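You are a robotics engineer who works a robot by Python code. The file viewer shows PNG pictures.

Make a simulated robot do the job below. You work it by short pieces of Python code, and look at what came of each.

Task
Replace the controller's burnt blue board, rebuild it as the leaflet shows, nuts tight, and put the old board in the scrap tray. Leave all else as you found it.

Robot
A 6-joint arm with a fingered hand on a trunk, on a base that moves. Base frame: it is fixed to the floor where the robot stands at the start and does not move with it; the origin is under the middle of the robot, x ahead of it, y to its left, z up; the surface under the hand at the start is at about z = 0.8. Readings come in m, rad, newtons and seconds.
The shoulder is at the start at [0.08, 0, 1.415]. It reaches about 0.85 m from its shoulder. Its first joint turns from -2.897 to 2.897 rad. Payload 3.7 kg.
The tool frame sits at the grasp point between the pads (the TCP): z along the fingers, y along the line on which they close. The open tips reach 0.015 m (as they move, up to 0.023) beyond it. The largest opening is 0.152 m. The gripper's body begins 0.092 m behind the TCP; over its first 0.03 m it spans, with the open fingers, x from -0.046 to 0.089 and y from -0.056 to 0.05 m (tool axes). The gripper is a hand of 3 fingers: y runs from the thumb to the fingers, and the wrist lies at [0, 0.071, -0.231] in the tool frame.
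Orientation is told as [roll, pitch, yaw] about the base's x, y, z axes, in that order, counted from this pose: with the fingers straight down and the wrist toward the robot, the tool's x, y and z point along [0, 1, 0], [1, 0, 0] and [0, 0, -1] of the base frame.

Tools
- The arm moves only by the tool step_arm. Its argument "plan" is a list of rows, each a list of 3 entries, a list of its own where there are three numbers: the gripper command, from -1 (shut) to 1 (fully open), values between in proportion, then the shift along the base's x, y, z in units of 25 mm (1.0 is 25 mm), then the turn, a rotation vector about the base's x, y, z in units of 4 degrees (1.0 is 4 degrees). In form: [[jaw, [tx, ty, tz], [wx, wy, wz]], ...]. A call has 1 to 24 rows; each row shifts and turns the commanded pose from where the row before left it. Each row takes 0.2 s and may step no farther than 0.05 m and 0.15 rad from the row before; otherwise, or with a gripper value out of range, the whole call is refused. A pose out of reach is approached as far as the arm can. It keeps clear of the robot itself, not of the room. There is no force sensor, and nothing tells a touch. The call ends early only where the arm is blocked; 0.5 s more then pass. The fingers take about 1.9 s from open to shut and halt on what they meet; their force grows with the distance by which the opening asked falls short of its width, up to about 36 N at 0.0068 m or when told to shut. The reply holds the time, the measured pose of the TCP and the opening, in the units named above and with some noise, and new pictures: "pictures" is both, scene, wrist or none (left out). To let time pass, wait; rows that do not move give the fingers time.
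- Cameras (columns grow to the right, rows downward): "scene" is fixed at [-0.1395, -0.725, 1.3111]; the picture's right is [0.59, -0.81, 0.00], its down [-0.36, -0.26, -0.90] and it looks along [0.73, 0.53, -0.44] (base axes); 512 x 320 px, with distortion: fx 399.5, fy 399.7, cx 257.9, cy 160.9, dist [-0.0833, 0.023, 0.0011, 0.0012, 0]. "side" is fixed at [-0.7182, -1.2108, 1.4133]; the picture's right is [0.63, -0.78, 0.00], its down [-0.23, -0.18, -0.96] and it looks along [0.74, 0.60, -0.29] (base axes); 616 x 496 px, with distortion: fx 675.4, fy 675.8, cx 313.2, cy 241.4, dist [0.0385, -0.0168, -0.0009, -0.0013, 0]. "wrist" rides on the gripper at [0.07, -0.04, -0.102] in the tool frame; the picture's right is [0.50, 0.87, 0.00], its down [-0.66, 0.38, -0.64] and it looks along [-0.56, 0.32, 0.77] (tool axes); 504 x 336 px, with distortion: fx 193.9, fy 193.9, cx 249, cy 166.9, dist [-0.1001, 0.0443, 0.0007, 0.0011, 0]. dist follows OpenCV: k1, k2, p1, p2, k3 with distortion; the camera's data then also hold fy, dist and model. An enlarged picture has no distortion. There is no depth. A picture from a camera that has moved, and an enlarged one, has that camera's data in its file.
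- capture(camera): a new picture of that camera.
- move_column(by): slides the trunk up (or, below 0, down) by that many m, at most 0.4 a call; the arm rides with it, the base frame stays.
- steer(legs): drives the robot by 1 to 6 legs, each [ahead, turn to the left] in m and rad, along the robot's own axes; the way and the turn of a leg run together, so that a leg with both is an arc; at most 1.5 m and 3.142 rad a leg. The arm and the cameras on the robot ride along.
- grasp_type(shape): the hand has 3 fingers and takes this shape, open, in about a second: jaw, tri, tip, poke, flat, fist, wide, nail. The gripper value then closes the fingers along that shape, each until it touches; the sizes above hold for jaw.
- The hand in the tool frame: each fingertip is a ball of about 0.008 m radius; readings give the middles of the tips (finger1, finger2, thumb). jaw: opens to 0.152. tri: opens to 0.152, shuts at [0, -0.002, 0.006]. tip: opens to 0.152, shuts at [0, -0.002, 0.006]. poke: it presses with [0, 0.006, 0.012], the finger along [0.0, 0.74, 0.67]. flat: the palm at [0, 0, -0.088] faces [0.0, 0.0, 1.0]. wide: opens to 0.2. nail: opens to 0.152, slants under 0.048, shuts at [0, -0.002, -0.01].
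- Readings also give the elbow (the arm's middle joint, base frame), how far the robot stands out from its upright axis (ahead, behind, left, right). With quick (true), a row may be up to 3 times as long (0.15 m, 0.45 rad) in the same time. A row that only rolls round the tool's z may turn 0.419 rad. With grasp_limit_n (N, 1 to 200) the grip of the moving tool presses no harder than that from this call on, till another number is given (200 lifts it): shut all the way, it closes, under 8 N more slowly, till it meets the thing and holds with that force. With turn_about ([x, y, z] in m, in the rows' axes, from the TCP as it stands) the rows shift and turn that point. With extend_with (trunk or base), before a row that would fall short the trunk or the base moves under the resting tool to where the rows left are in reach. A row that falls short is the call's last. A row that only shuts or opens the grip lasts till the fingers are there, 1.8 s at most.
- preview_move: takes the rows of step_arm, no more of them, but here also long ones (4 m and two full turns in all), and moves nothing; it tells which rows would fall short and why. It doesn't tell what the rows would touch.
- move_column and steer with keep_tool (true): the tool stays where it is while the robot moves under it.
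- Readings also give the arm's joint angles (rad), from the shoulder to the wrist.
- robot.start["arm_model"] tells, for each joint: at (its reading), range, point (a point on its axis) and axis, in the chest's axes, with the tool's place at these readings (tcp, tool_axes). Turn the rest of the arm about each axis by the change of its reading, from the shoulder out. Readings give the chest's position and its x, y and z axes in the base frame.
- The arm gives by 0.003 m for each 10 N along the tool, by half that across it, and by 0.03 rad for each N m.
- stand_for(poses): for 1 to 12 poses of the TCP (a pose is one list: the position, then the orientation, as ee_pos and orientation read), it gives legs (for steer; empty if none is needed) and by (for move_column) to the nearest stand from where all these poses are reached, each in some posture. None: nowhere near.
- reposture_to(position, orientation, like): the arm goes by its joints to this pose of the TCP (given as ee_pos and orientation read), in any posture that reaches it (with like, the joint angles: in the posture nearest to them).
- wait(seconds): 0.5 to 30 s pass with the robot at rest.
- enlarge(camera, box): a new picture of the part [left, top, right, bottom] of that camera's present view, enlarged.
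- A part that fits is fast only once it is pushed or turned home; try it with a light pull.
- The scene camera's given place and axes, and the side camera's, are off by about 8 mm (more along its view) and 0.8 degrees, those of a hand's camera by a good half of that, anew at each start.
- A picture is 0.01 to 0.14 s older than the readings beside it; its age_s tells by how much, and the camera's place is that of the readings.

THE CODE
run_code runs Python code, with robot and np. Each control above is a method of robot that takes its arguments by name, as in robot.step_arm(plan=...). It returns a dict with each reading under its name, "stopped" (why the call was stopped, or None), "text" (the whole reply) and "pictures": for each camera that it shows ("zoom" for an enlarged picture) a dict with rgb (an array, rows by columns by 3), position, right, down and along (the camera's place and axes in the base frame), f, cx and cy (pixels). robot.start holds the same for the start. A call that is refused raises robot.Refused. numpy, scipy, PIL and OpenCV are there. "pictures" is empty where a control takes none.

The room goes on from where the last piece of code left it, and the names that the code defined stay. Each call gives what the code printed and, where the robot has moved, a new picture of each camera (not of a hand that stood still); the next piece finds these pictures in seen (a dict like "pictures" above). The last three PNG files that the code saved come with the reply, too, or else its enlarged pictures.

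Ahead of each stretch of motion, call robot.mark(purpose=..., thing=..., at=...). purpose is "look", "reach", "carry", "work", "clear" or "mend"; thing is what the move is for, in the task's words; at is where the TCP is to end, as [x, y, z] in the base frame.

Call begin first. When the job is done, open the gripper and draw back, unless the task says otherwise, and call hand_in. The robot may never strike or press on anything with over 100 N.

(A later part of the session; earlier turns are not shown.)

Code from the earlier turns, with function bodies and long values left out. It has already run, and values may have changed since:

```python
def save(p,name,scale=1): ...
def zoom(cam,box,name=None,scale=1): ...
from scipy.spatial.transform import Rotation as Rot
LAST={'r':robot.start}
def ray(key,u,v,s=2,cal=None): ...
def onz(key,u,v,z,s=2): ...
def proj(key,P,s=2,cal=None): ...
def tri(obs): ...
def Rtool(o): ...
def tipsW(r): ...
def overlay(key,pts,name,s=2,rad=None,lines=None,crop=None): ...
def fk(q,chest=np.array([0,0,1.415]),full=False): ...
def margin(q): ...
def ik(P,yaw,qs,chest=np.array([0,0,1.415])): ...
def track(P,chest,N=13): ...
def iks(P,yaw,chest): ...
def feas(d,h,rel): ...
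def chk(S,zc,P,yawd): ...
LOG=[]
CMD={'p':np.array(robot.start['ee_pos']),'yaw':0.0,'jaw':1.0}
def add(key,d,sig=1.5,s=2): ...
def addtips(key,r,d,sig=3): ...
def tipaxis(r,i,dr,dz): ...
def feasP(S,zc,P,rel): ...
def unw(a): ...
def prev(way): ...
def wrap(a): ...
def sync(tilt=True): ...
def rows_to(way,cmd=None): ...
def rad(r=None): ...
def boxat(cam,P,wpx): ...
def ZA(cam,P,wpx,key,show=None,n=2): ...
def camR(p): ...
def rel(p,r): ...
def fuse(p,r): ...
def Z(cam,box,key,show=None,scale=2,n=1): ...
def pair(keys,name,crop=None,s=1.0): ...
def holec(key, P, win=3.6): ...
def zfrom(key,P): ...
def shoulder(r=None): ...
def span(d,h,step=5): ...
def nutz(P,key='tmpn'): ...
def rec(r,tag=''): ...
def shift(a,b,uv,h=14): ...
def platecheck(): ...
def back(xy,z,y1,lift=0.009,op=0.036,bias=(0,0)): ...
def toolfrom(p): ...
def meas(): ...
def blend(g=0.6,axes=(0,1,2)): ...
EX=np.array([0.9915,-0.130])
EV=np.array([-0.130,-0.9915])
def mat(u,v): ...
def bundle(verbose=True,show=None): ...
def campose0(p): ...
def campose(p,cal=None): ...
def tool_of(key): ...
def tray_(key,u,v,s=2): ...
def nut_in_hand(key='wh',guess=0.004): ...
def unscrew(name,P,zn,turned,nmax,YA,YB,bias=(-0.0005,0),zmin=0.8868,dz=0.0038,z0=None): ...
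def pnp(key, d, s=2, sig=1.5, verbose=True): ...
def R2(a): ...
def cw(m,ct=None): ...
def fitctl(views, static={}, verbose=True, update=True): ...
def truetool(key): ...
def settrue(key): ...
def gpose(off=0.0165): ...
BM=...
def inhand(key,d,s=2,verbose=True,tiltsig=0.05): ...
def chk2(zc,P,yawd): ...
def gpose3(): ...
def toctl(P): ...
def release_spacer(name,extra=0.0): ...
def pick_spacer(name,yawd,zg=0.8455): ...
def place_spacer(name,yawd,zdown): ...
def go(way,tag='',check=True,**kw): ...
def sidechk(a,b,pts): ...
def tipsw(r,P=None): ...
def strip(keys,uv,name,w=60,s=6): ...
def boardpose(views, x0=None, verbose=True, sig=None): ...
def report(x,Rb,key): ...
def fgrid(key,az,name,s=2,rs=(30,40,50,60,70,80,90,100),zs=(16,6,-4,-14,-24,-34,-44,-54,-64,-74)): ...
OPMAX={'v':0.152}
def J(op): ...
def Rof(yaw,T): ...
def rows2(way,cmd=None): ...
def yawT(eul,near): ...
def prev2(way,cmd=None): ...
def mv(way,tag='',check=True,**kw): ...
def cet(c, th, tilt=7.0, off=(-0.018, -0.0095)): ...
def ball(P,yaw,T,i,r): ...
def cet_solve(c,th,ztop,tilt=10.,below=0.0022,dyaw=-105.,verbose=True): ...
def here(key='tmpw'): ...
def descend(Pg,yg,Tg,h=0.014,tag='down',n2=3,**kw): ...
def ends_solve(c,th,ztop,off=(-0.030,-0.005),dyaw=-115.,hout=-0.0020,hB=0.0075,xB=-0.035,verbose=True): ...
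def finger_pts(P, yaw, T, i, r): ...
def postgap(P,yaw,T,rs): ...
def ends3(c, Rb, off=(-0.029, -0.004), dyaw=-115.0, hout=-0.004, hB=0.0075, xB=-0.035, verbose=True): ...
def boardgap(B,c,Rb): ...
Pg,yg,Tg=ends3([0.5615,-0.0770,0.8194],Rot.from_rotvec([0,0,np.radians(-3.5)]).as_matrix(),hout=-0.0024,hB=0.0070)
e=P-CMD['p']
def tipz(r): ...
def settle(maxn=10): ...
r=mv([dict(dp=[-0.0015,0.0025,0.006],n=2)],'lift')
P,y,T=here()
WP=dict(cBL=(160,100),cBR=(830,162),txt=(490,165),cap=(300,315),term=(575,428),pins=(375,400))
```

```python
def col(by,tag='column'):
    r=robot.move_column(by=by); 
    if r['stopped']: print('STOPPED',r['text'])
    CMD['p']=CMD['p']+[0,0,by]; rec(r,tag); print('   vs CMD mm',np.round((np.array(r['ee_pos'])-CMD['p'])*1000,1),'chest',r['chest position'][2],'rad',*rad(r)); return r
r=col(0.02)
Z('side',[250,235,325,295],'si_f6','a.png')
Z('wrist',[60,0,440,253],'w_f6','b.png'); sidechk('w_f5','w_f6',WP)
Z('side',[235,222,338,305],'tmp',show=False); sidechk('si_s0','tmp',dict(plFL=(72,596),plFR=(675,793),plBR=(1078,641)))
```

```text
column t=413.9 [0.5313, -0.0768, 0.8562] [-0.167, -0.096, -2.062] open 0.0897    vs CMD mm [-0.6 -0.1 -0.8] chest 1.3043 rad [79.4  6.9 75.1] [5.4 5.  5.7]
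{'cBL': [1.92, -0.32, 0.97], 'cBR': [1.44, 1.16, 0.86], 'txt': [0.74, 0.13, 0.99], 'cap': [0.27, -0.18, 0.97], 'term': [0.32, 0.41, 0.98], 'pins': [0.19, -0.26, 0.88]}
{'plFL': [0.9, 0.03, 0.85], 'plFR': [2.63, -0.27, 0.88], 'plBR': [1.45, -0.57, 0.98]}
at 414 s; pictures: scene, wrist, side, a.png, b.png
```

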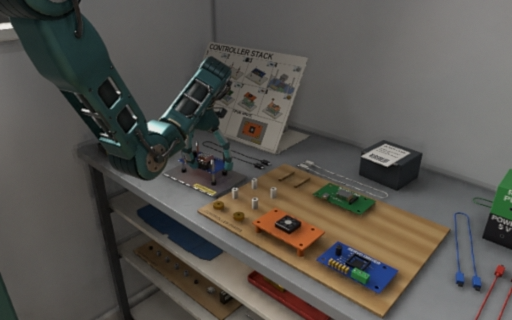

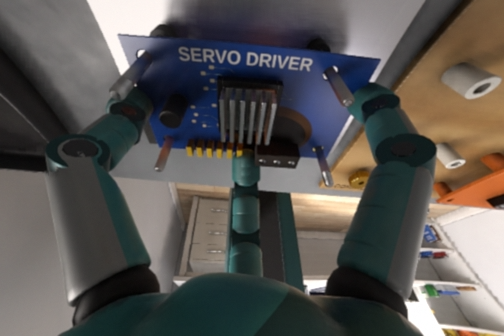

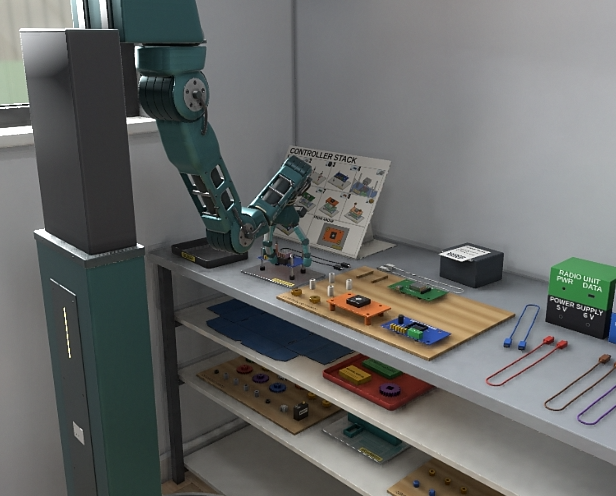

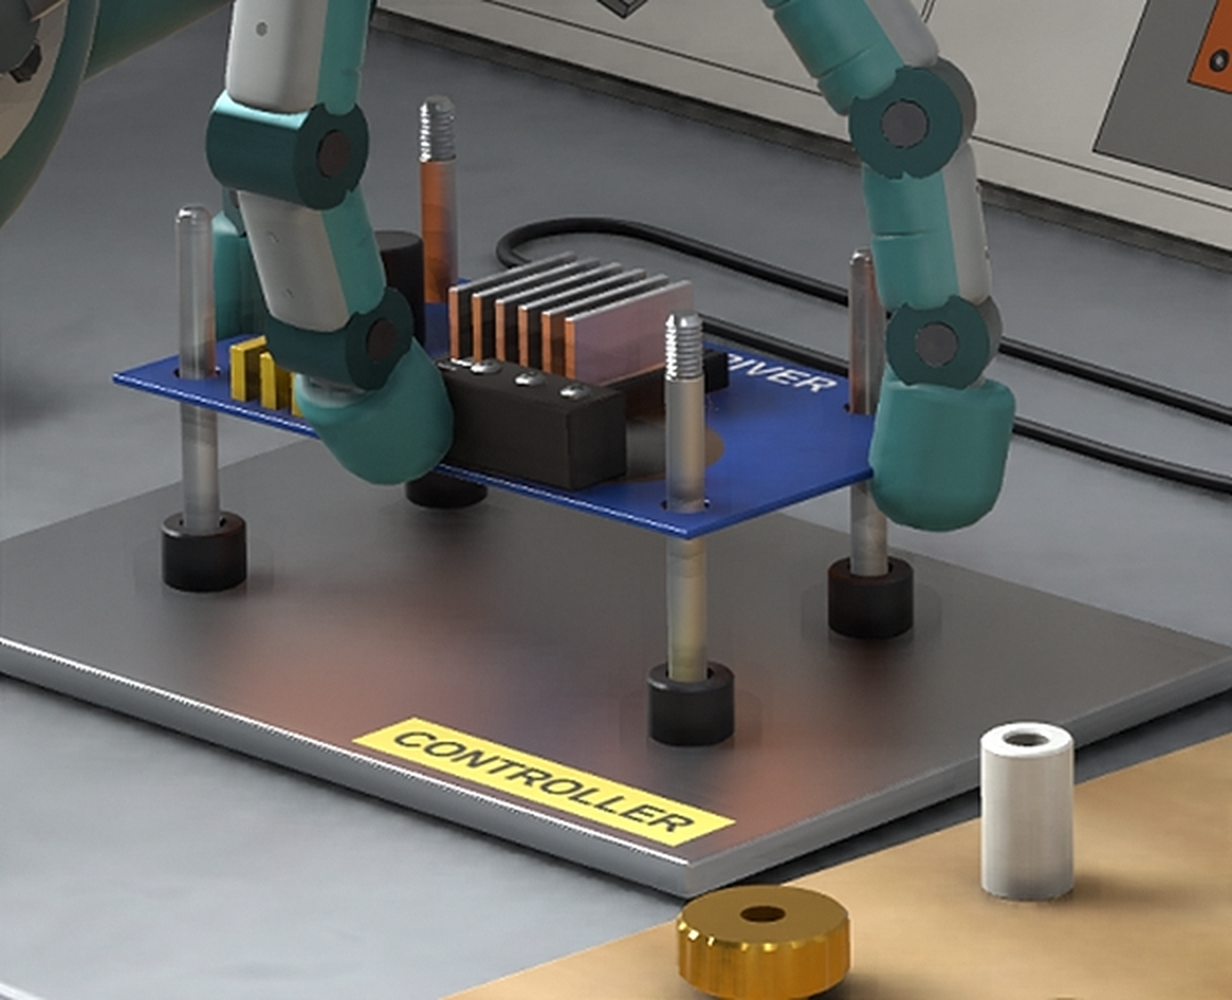

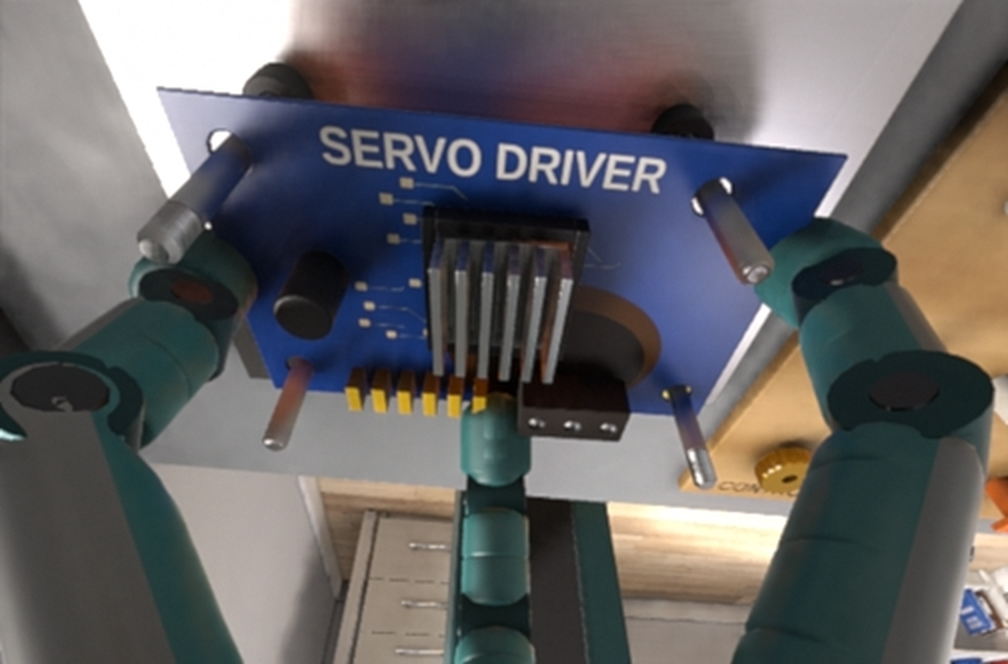

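```python
r=col(0.052)
Z('side',[245,215,330,280],'si_f7','a.png')
Z('wrist',[60,0,440,253],'w_f7','b.png'); sidechk('w_f6','w_f7',WP)
ZA('scene',np.array([0.668,-0.287,0.812]),90,'sc_rs1','c.png')
```

```text
column t=415.2 [0.5325, -0.0762, 0.9081] [-0.167, -0.096, -2.059] open 0.0897    vs CMD mm [ 0.6  0.5 -0.9] chest 1.3553 rad [79.4  5.3 75.1] [5.4 3.9 5.7]
{'cBL': [12.0, 0.0, 0.07], 'cBR': [0.89, -3.16, 0.68], 'txt': [-0.16, -1.83, 0.99], 'cap': [-0.08, -0.86, 0.97], 'term': [12.0, -12.0, 0.72], 'pins': [0.25, -0.14, 0.99]}
at 415 s; pictures: scene, wrist, side, a.png, b.png, c.png
```

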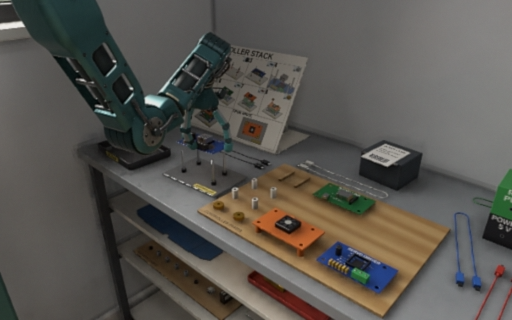

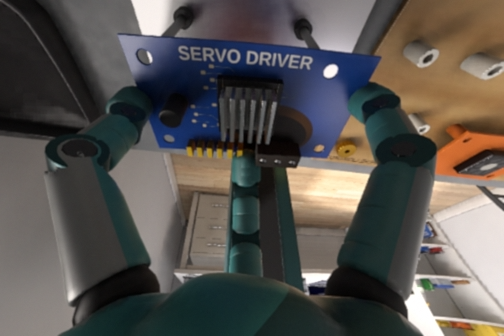

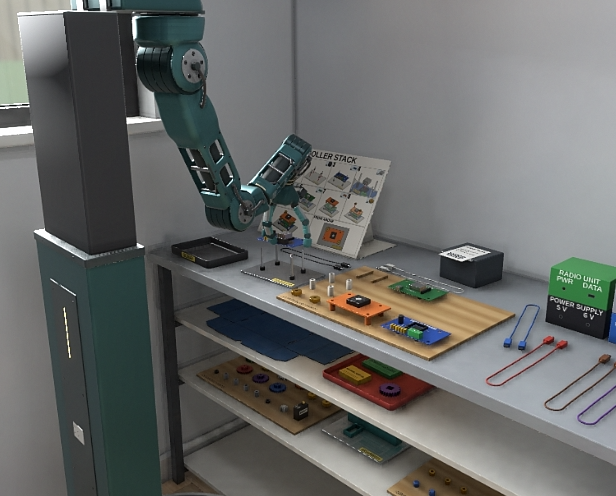

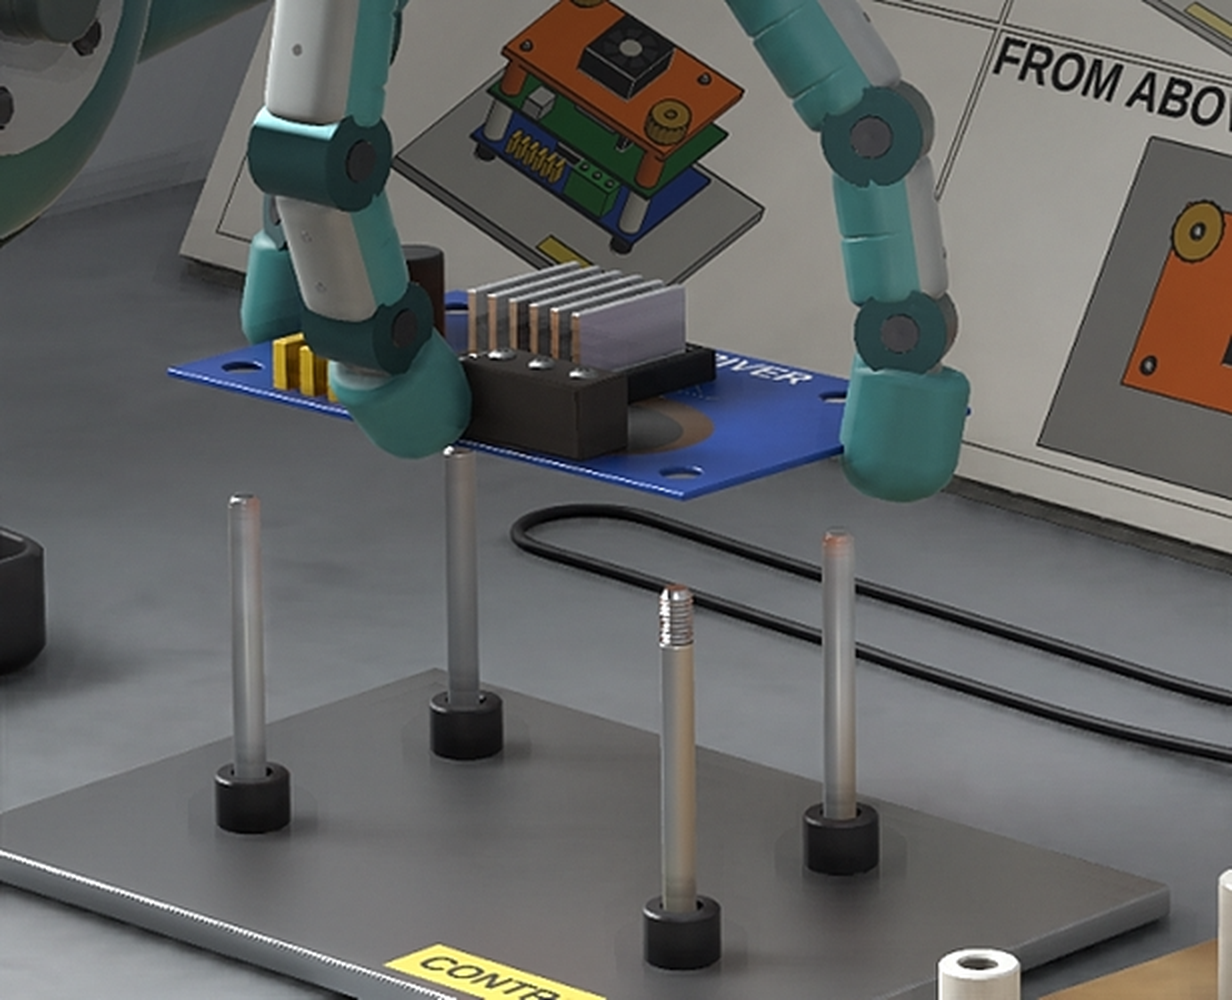

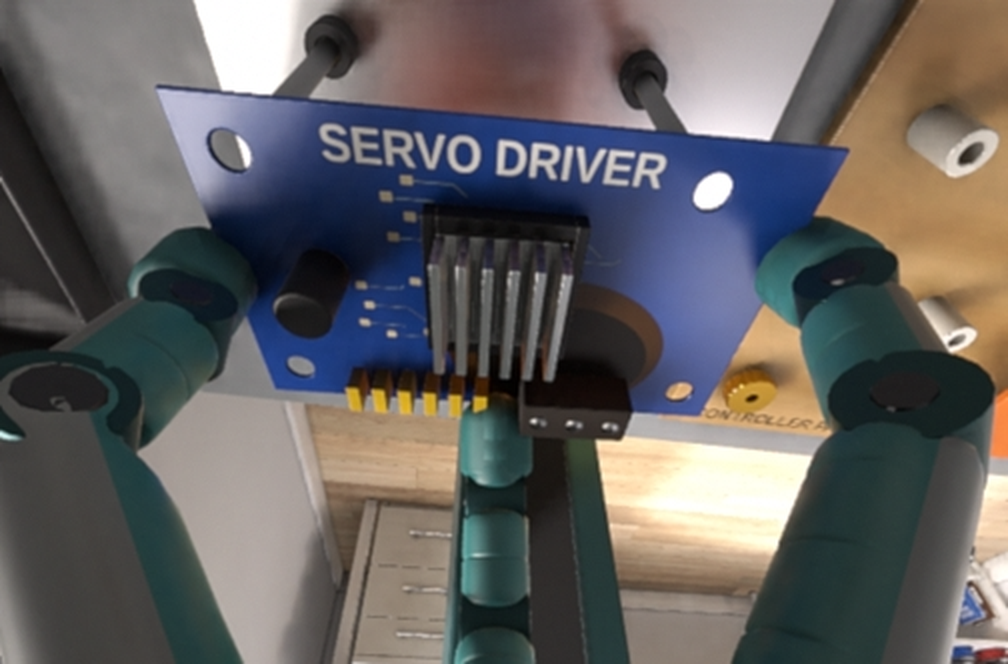

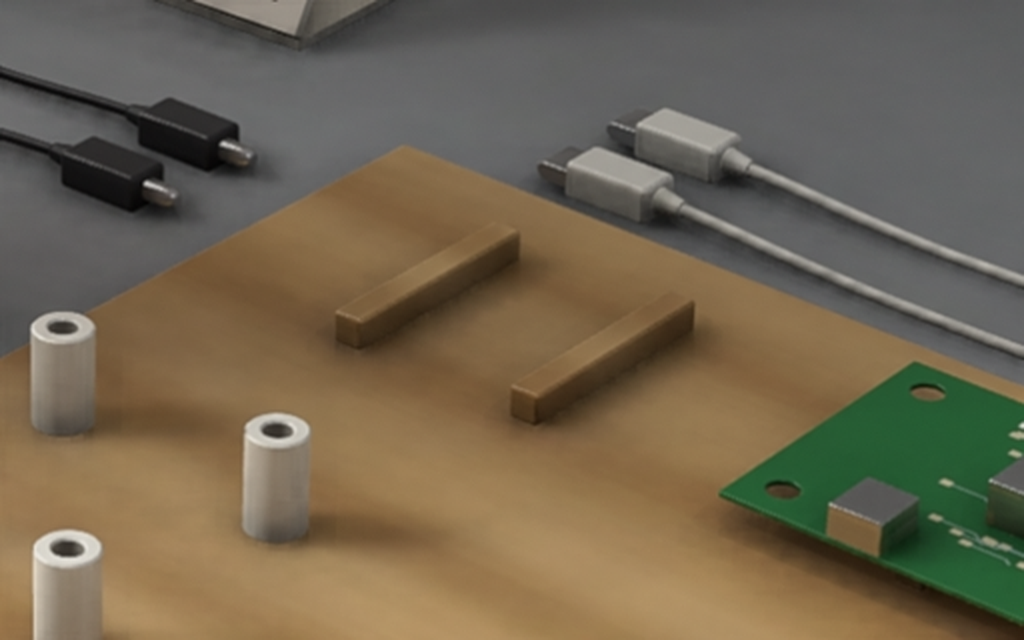

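```python
def relpose(key,xb,Rb):
    P,E=truetool(key); Rh=Rot.from_euler('xyz',E).as_matrix(); return Rh.T@(xb[:3]-P),Rh.T@Rb
def handfor(rel,c,th):
    Rb=Rot.from_rotvec([0,0,th]).as_matrix(); Rh=Rb@rel[1].T; y,T=yawT(Rot.from_matrix(Rh).as_euler('xyz'),CMD['yaw']); return np.array(c)-Rh@rel[0],y,T
wv=dict(cBL=(156,86),cBR=(849,149),cFL=(276,388),cFR=(700,416),hBL=(230,150),hBR=(713,191),hFL=(300,365),hFR=(679,392))
xb,Rb=boardpose({'w_f7':wv},x0=np.r_[0.56,-0.078,0.897,0,0,-0.06])
x2,Rb2=boardpose({'w_f7':wv,'si_f7':dict(cFL=(168,370),cFR=(685,492),hFR=(682,472),hFL=(241,367))},x0=xb)
REL=relpose('w_f7',xb,Rb); Tt=tipsw(LAST['r'],truetool('w_f7')[0]); print('tips in board',((Tt-xb[:3])@Rb*1e3).round(1).tolist())
for uv in [(350,315),(510,227),(526,388),(684,297)]: print(onz('sc_rs1',uv,0.8155).round(4))
for uv in [(720,494),(914,362)]: print('green',onz('sc_rs1',uv,0.817).round(4))
print(EX,EV)
```

```text
centre [ 0.5649 -0.076   0.8964] rpy deg [-1.48  1.78 -2.6 ] rms 0.4 sd [0.12 0.22 0.22 0.39 0.34 0.17]
centre [ 0.5649 -0.0761  0.8963] rpy deg [-1.3   1.65 -2.63] rms 0.6 sd [0.1  0.11 0.15 0.12 0.26 0.09]
tips in board [[8.9, -68.3, -2.7], [-38.9, -2.3, 7.3], [-2.2, 66.0, 0.3]]
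Traceback (most recent call last):
  File "code135", line 9, in <module>
    for uv in [(350,315),(510,227),(526,388),(684,297)]: print(onz('sc_rs1',uv,0.8155).round(4))
                                                               ~~~^^^^^^^^^^^^^^^^^^^^
TypeError: onz() missing 1 required positional argument: 'z'
at 415 s; pictures: none, as the robot has not moved
```

```python
for uv in [(350,315),(510,227),(526,388),(684,297)]: print(onz('sc_rs1',*uv,0.8155).round(4))
for uv in [(720,494),(914,362)]: print('green',onz('sc_rs1',*uv,0.817).round(4))
print(EX,EV)
thm=np.radians(-7.5); OLDC=np.array([0.668,-0.287])+R2(thm)@[0,0.014]
Pp,yp,Tp_=handfor(REL,np.r_[OLDC,0.8185],thm); print(OLDC,Pp,np.degrees(yp),Tp_,CMD)
prev2([dict(p=[Pp[0],Pp[1],0.909],yaw=yp,T=Tp_,ease=True),dict(z=0.83)])
```

```text
[ 0.642  -0.2594  0.8155]
[ 0.7002 -0.2676  0.8155]
[ 0.6358 -0.3088  0.8155]
[ 0.693  -0.3175  0.8155]
green [ 0.6177 -0.366   0.817 ]
green [ 0.693  -0.3749  0.817 ]
[ 0.9915 -0.13  ] [-0.13   -0.9915]
[ 0.6698 -0.2731] [ 0.6368 -0.2708  0.8288] -123.19486627867371 [0.0321 0.1581] {'p': array([ 0.5319, -0.0767,  0.909 ]), 'yaw': np.float64(-2.07021516361328), 'jaw': -1.0, 'tilt': array([0., 0.]), 'T': array([-0.0081,  0.1906])}
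12 every row is in reach
fingertips at the last pose, as now bent (base frame): [[0.671, -0.342, 0.816], [0.632, -0.271, 0.826], [0.677, -0.207, 0.82]]
at 415 s; pictures: scene, wrist, side
```

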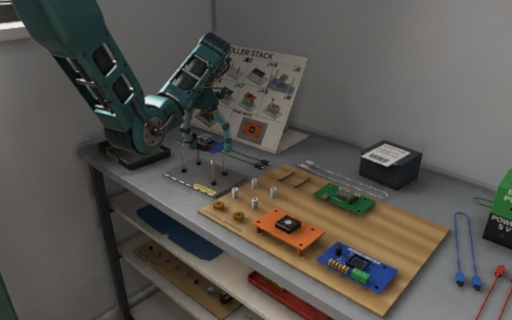

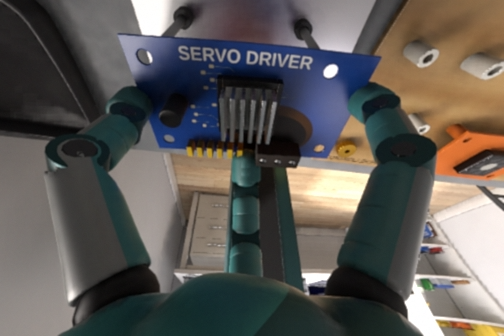

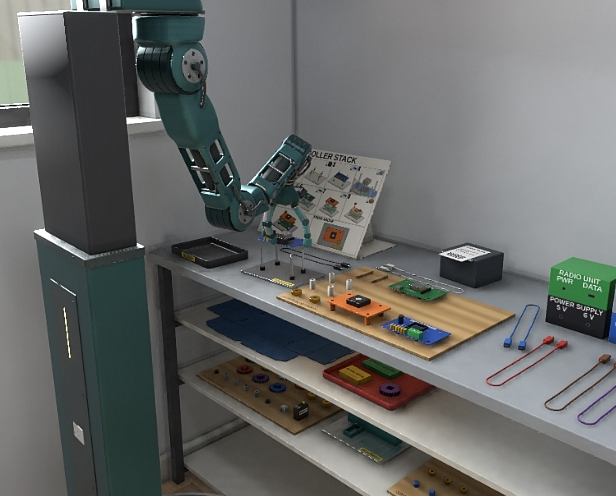

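```python
robot.mark(purpose='carry',thing='burnt blue board',at=Pp.tolist())
p0=CMD['p'].copy(); mid=p0+0.72*(Pp-p0); mid[2]=0.907
r=mv([dict(p=p0+0.06*(mid-p0),n=1),dict(p=mid,yaw=yp,T=Tp_,n=6),dict(p=[Pp[0]-0.004,Pp[1]+0.007,0.872],n=2),dict(p=Pp+[0,0,0.016],n=2)],'carry')
P,y,T=here(); e=P-CMD['p']; print('err',(e*1e3).round(1),y-yp,T-Tp_,r['chest position'])
Z('wrist',[60,0,440,253],'w_f8','b.png'); sidechk('w_f7','w_f8',WP)
ZA('scene',np.r_[OLDC,0.825],110,'sc_f8','a.png')
```

```text
carry t=417.9 [0.6381, -0.2724, 0.8473] [-0.143, -0.047, -2.145] open 0.0764    vs CMD mm [ 1.3 -1.6  2.5] yaw 0.002 T [ 0.006 -0.013] rad [66.   2.4 59.8] [5.7 5.5 6.7]
err [ 1.1 -1.1  3.1] 0.0014236122656337002 [ 0.0063 -0.0108] [0.0714, -0.1531, 1.3555]
{'cBL': [0.53, -0.14, 0.8], 'cBR': [-12.0, -12.0, 0.48], 'txt': [6.84, -0.55, 0.32], 'cap': [12.0, 12.0, 0.05], 'term': [0.0, -12.0, 0.45], 'pins': [12.0, -9.0, 0.68]}
at 418 s; pictures: scene, wrist, side, b.png, a.png
```

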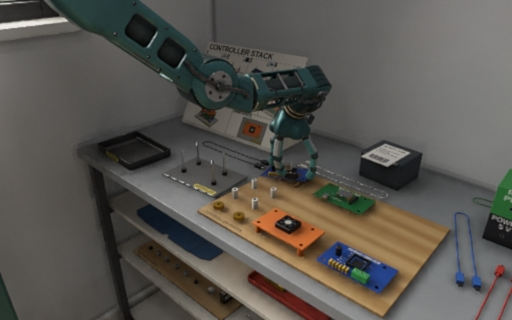

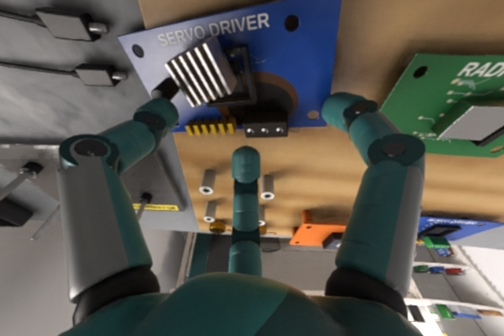

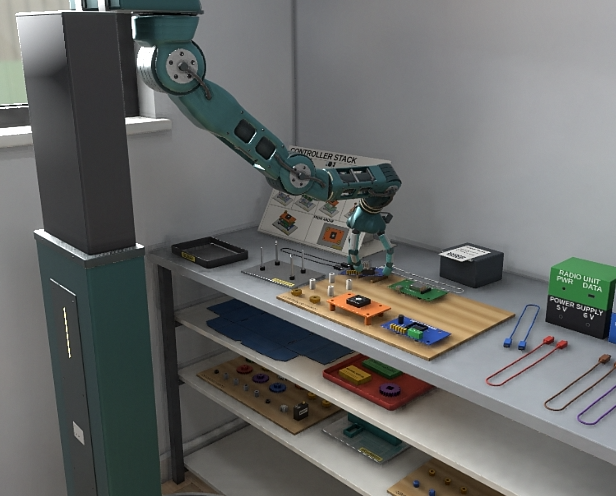

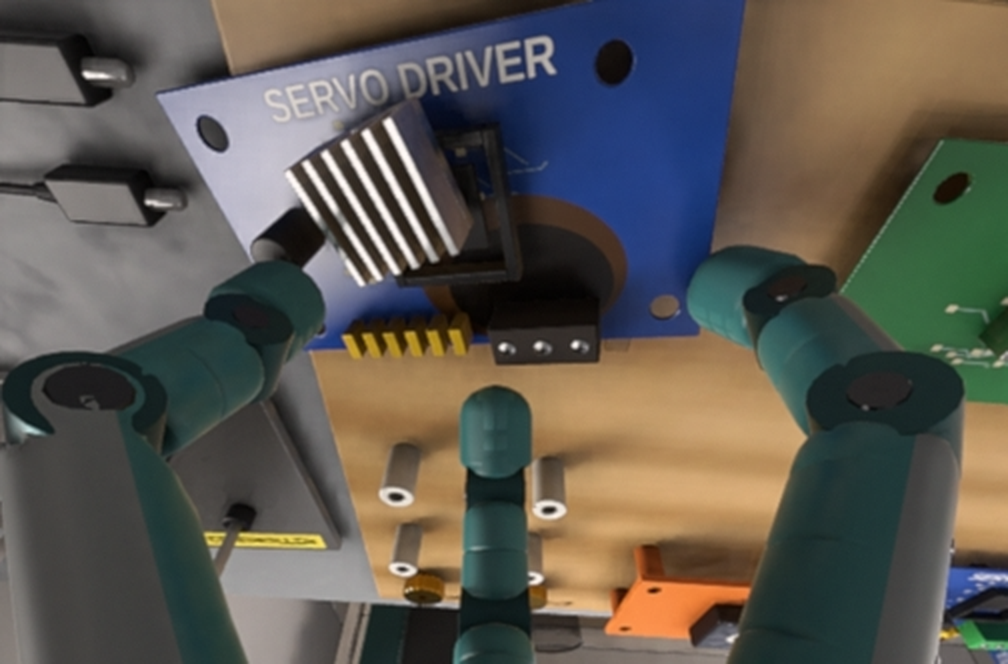

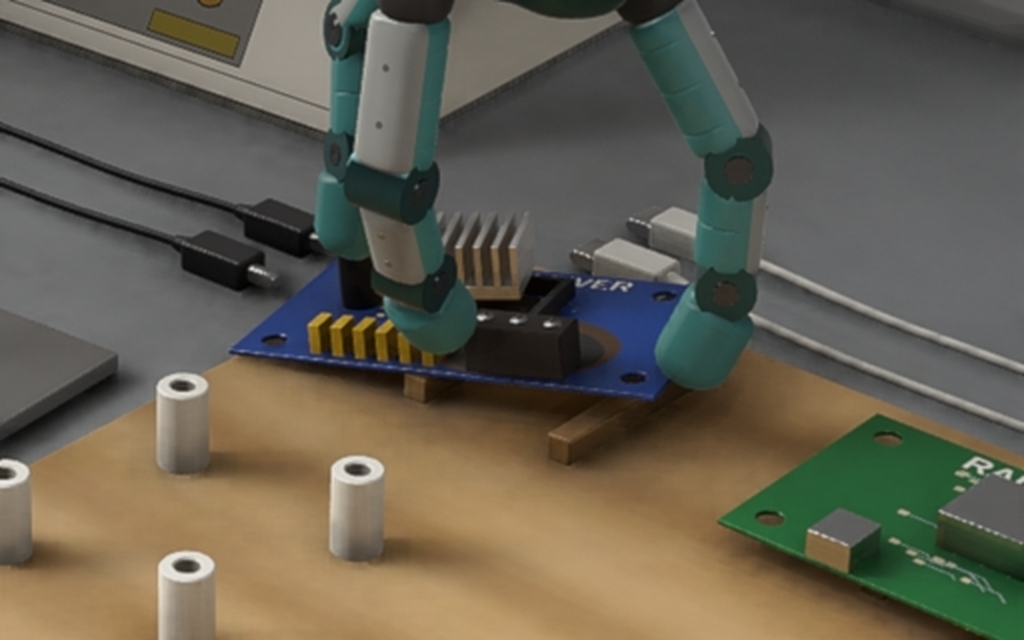

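```python
ZA('side',np.array([0.68,-0.25,0.825]),80,'si_g1','a.png')
ZA('scene',np.array([0.68,-0.25,0.825]),84,'sc_g1','c.png')
Z('wrist',[100,0,360,173],'w_g1b','b.png')
```

```text
at 418 s; pictures: a.png, c.png, b.png
```

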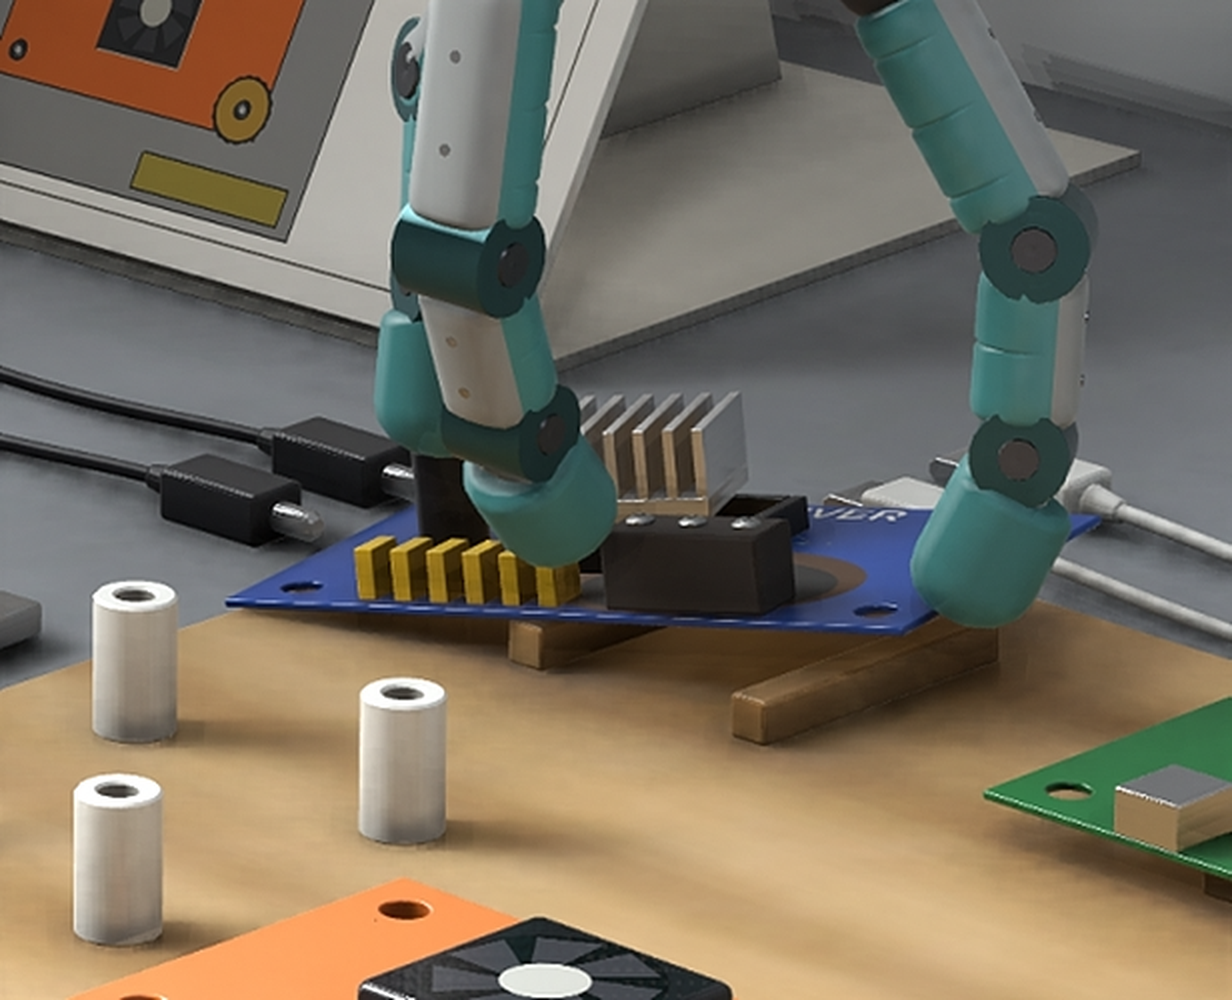

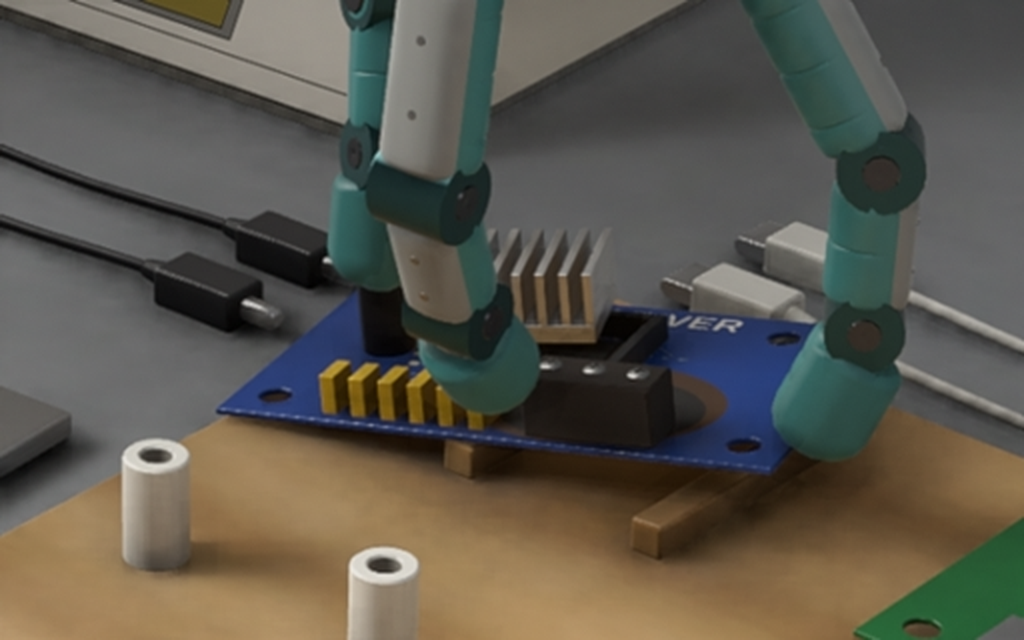

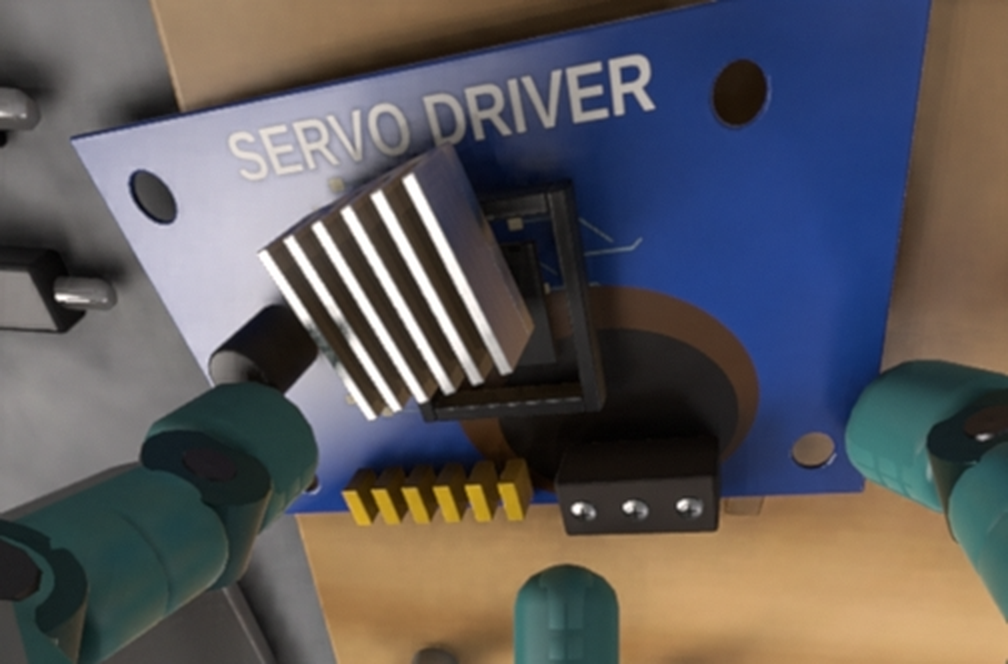

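```python
xo,Ro=boardpose({'si_g1':dict(cFL=(226,601),cFR=(904,630),hFL=(301,587),hFR=(876,610)),'sc_g1':dict(cFL=(218,411),cFR=(771,469),hFL=(275,395),hFR=(744,445),hBR=(784,339)),'w_g1b':dict(cBL=(72,139),hBL=(153,197),hBR=(741,93),hFR=(813,450),cFR=(864,490))},x0=np.r_[0.68,-0.25,0.82,0,0,0.1])
for n in ['cFL','cFR','cBL','cBR']: print(n,(xo[:3]+Ro@BM[n]).round(4))
h=0.014
xh,Rh=boardpose({'w_g1b':{(h,h,0):(260,251),(h,-h,0):(413,174),(-h,-h,0):(511,371),(-h,h,0):(371,418)},'si_g1':{(-h,-h,0):(701,429),(h,-h,0):(741,393)},'sc_g1':{(-h,-h,0):(589,262),(h,-h,0):(612,230)}},x0=np.r_[0.68,-0.24,0.84,0,0,0.5])
print('heat sink top in board frame',(Ro.T@(xh[:3]-xo[:3])*1e3).round(1),np.degrees(Rot.from_matrix(Ro.T@Rh).as_euler('xyz')).round(1))
print('base corner',tri([('si_g1',707,515),('sc_g1',594,342),('w_g1b',533,325)]),xh[:3]+Rh@[-h,-h,0])
Tt=tipsw(LAST['r'],truetool('w_g1b')[0]); print('tips',Tt.round(4),'in board',((Tt-xo[:3])@Ro*1e3).round(1).tolist())
for uv in [(404,146)]: print('mat corner',onz('sc_rs1',*uv,0.8077))
print('plugs',onz('sc_rs1',250,160,0.803),onz('sc_rs1',178,200,0.803),onz('sc_rs1',545,175,0.803),onz('sc_rs1',612,130,0.803))
```

```text
centre [ 0.6796 -0.261   0.8171] rpy deg [-8.36  1.8   6.59] rms 1.3 sd [0.09 0.09 0.13 0.09 0.22 0.08]
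cFL [ 0.6347 -0.2014  0.8089]
cFR [ 0.65   -0.3291  0.8277]
cBL [ 0.7091 -0.1928  0.8065]
cBR [ 0.7245 -0.3205  0.8254]
centre [ 0.6916 -0.2479  0.837 ] rpy deg [-9.99  6.27 20.  ] rms 1.8 sd [0.1  0.1  0.18 0.62 0.52 0.28]
heat sink top in board frame [12.8  8.5 21.8] [-2.3  2.6 13.9]
base corner (array([ 0.6831, -0.2676,  0.8248]), [np.float64(0.54), np.float64(0.4), np.float64(0.32)]) [ 0.6835 -0.2655  0.841 ]
tips [[ 0.6662 -0.3305  0.8357]
 [ 0.6347 -0.2717  0.8428]
 [ 0.6692 -0.2214  0.8385]] in board [[-21.8, -69.4, 7.9], [-46.6, -9.0, 23.2], [-6.4, 37.0, 26.9]]
mat corner [ 0.7357 -0.2173  0.8077]
plugs [ 0.7153 -0.1852  0.803 ] [ 0.687  -0.1826  0.803 ] [ 0.7502 -0.2493  0.803 ] [ 0.7816 -0.2508  0.803 ]
at 418 s; pictures: none, as the robot has not moved
```

```python
OLD=dict(x=xo.copy(),R=Ro.copy(),hs=xh.copy(),Rh=Rh.copy())
ZA('side',np.array([0.44,-0.551,0.82]),100,'si_n0','a.png')
ZA('scene',np.array([0.44,-0.551,0.82]),110,'sc_n0','b.png')
S=shoulder()
for zc in (1.3,1.355):
    print(zc,[chk(S,zc,np.array(P),yd) for P,yd in [([0.4374,-0.571,0.823],-157.5),([0.4374,-0.571,0.89],-157.5),([0.5,-0.33,0.905],-155),([0.5604,-0.097,0.905],-153.5),([0.5604,-0.097,0.824],-153.5)]])
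```

```text
1.3 ['ok(rel-102 m0.34 e1.16)', 'ok(rel-102 m0.17 e1.35)', 'ok(rel-129 m0.15 e2.04)', 'ok(rel-163 m0.12 e2.02)', 'ok(rel-163 m0.18 e1.84)']
1.355 ['ok(rel-102 m0.51 e0.93)', 'ok(rel-102 m0.31 e1.20)', 'ok(rel-129 m0.32 e1.92)', 'ok(rel-163 m0.16 e1.90)', 'ok(rel-163 m0.23 e1.67)']
at 418 s; pictures: a.png, b.png
```

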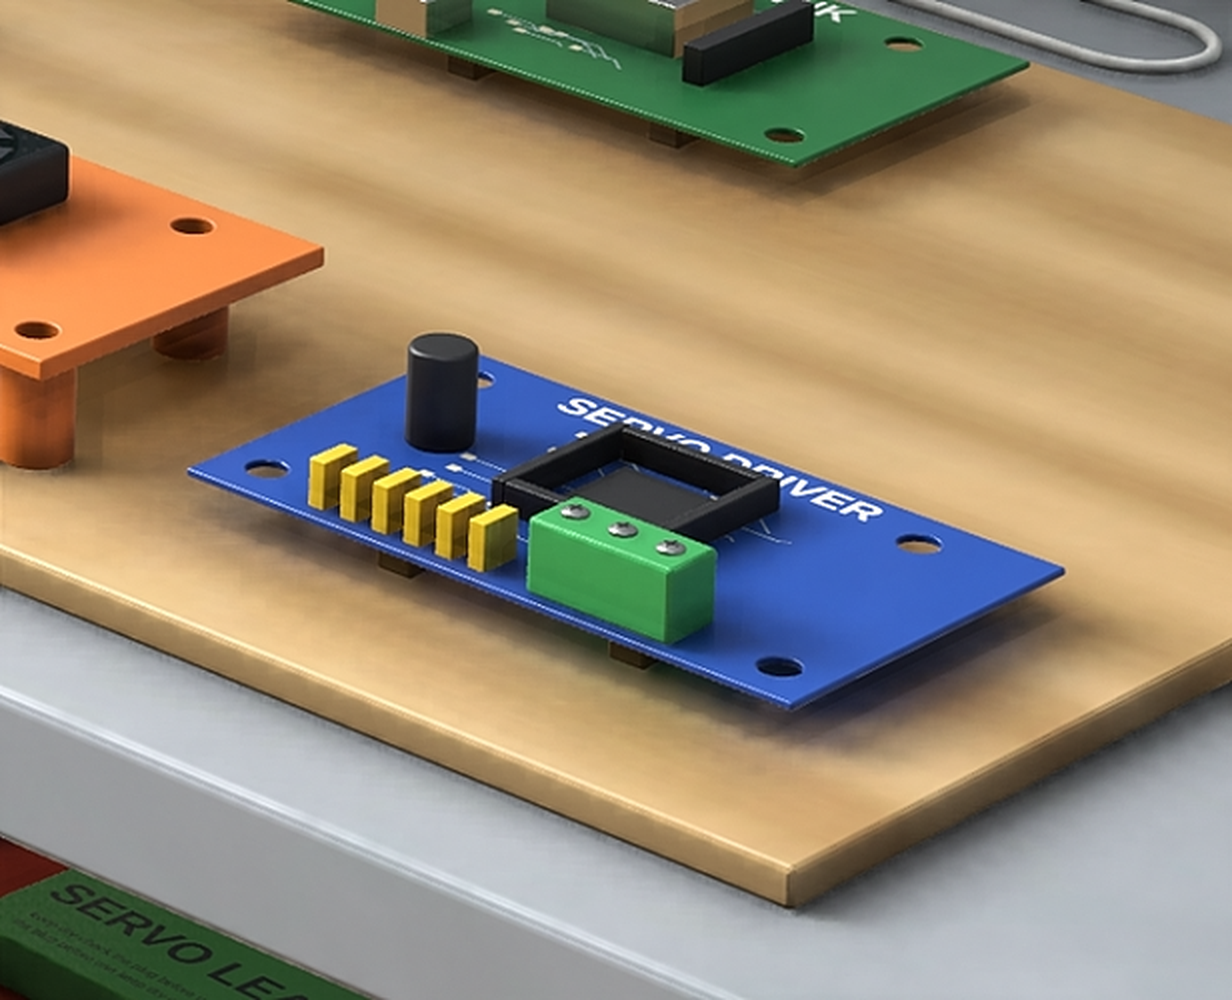

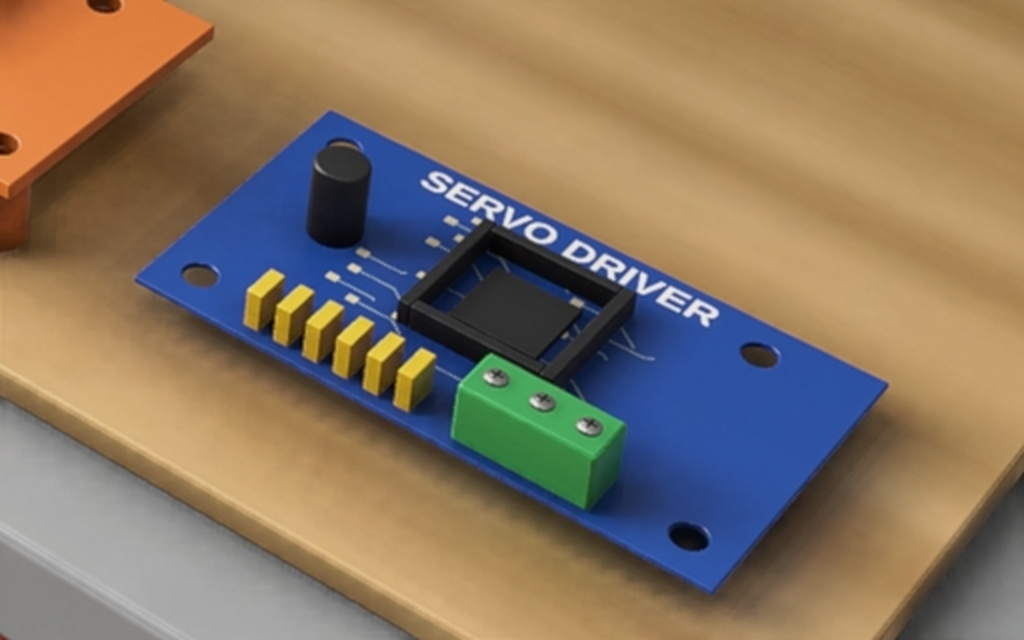

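```python
xn,Rn=boardpose({'si_n0':dict(cFL=(188,468),cFR=(789,704),cBR=(1065,570),hFL=(266,468),hFR=(779,666),hBR=(918,543)),'sc_n0':dict(cFL=(135,277),cFR=(712,588),cBR=(888,384),cBL=(330,110),hFL=(200,275),hFR=(689,536),hBR=(760,354))},x0=np.r_[0.44,-0.55,0.817,0,0,-0.13])
print(tri([('si_n0',790,866),]+[('sc_n0',712,588)])[0] if 0 else '', 'mat corner top',onz('si_n0',790,866,0.8077))
for t,r in LOG:
    if 279<r['clock']<300 or 352<r['clock']<357: print(t,r['clock'],r['ee_pos'],r['opening'],rad(r)[0], [l for l in r['text'].split('\n') if 'N' in l and 'grip' in l][:1])
print(LAST['r']['text'])
```

```text
centre [ 0.44   -0.5512  0.817 ] rpy deg [-0.07 -0.05 -7.8 ] rms 0.7 sd [0.33 0.16 0.23 0.11 0.17 0.11]
 mat corner top [ 0.3592 -0.6305  0.8077]
col 280.0 [0.578, -0.0778, 0.9057] 0.1247 [70.2 70.3 70.8] []
down 281.7 [0.5782, -0.0796, 0.8488] 0.1247 [70.2 70.3 70.8] []
close 283.3 [0.5779, -0.0795, 0.8488] 0.0981 [51.4 58.5 59. ] []
turn 287.2 [0.5603, -0.0967, 0.8504] 0.1073 [61.6 61.5 63.2] []
close 288.4 [0.5603, -0.0973, 0.8503] 0.0848 [49.8 49.4 51. ] []
lift 289.4 [0.5606, -0.0982, 0.8625] 0.0847 [49.8 49.4 52.1] []
lift 291.0 [0.561, -0.0975, 0.8864] 0.0842 [48.9 49.4 52.1] []
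carry 295.0 [0.6438, -0.4566, 0.8317] 0.084 [48.9 49.4 51.1] []
down 296.3 [0.6443, -0.456, 0.8232] 0.084 [48.9 49.4 51.1] []
open 298.0 [0.644, -0.4568, 0.8221] 0.1172 [67.1 68.3 64.2] []
above blue 352.4 [0.5617, -0.0987, 0.87] 0.1081 [63.4 63.6 62.8] []
down 353.8 [0.5597, -0.0964, 0.8252] 0.1081 [63.4 63.6 62.8] []
close 355.0 [0.5589, -0.0974, 0.8253] 0.0869 [51.1 49.2 53.1] []
lift 356.1 [0.5601, -0.0969, 0.8416] 0.0826 [49.7 49.2 50.5] []
clock: 417.9
ee_pos: [0.6381, -0.2724, 0.8473]
orientation: [-0.143, -0.047, -2.145]
opening: 0.0764
shape: wide
fingertips: [[0.057, 0.0332, 0.0057], [-0.002, 0.0014, 0.0055], [-0.0002, -0.0598, 0.0067]]
joint angles: [0.175, 0.728, 0.0, 0.798, 0.663, -1.504, 1.82]
elbow: [0.3888, -0.2524, 1.1241]
joints allow a turn about the tool's z of: [1.047, -0.349]
trunk travel left (down, up): [-0.717, 0.123]
robot x, y, heading: [0.0742, -0.1545, -0.172]
stands out: [0.703, 0.268, 0.304, 0.304]
chest position: [0.0714, -0.1531, 1.3555]
chest axes: [[0.9858, -0.168, 0.0017], [0.168, 0.9858, -0.0003], [-0.0016, 0.0006, 1.0]]
at 418 s; pictures: none, as the robot has not moved
```

```python
robot.mark(purpose='clear',thing='burnt blue board',at=[0.62,-0.30,0.89])
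r=mv([dict(jaw=J(0.13),dp=[0,0,0.002],n=1),dict(dp=[0,0,0.022],n=2),dict(p=[0.62,-0.30,0.892],T=[0,0],yaw=np.radians(-128),jaw=J(0.152),n=3)],'up')
Z('wrist',[0,0,504,336],'w_h0',show=False)
r=robot.grasp_type(shape='jaw'); rec(r,'jaw'); OPMAX['v']=0.152; CMD['jaw']=1.0; print()
thn=xn[5]; Pg=np.r_[xn[:2]+R2(thn)@[0,-0.020],0.8232]; yg=thn-np.radians(150)
robot.mark(purpose='reach',thing='new blue board',at=Pg.tolist())
r=mv([dict(p=[Pg[0]+0.012,Pg[1]+0.018,0.878],yaw=yg,jaw=J(0.108),v=0.04,ease=True),dict(p=Pg+[0,0,0.035],n=2),dict(p=Pg+[0,0,0.016],n=3)],'reach')
P,y,T=here(); e=P-CMD['p']; print('err',(e*1e3).round(1),y-yg,T)
Z('wrist',[100,40,400,240],'w_n1','b.png')
ZA('side',np.array([0.68,-0.25,0.825]),80,'si_g2','a.png')
```

```text
up t=419.6 [0.62, -0.3004, 0.8896] [-0.002, 0.005, -2.232] open 0.1511    vs CMD mm [ 0.  -0.4 -2.4] yaw 0.002 T [ 0.005 -0.001] rad [84.9 84.4 84. ] [6.  5.7 5.8]
jaw t=420.5 [0.6205, -0.3002, 0.8895] [-0.003, 0.003, -2.232] open 0.1513 
reach t=423.6 [0.4364, -0.5705, 0.8388] [-0.003, 0.002, -2.754] open 0.1076    vs CMD mm [-0.9  0.5 -0.4] yaw 0.000 T [ 0.004 -0.001] rad [62.6 62.3 62.7] [7.3 7.  5.3]
err [-1.1  0.4 -0.3] 0.0011472564538670404 [0.0035 0.0002]
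at 424 s; pictures: scene, wrist, side, b.png, a.png
```

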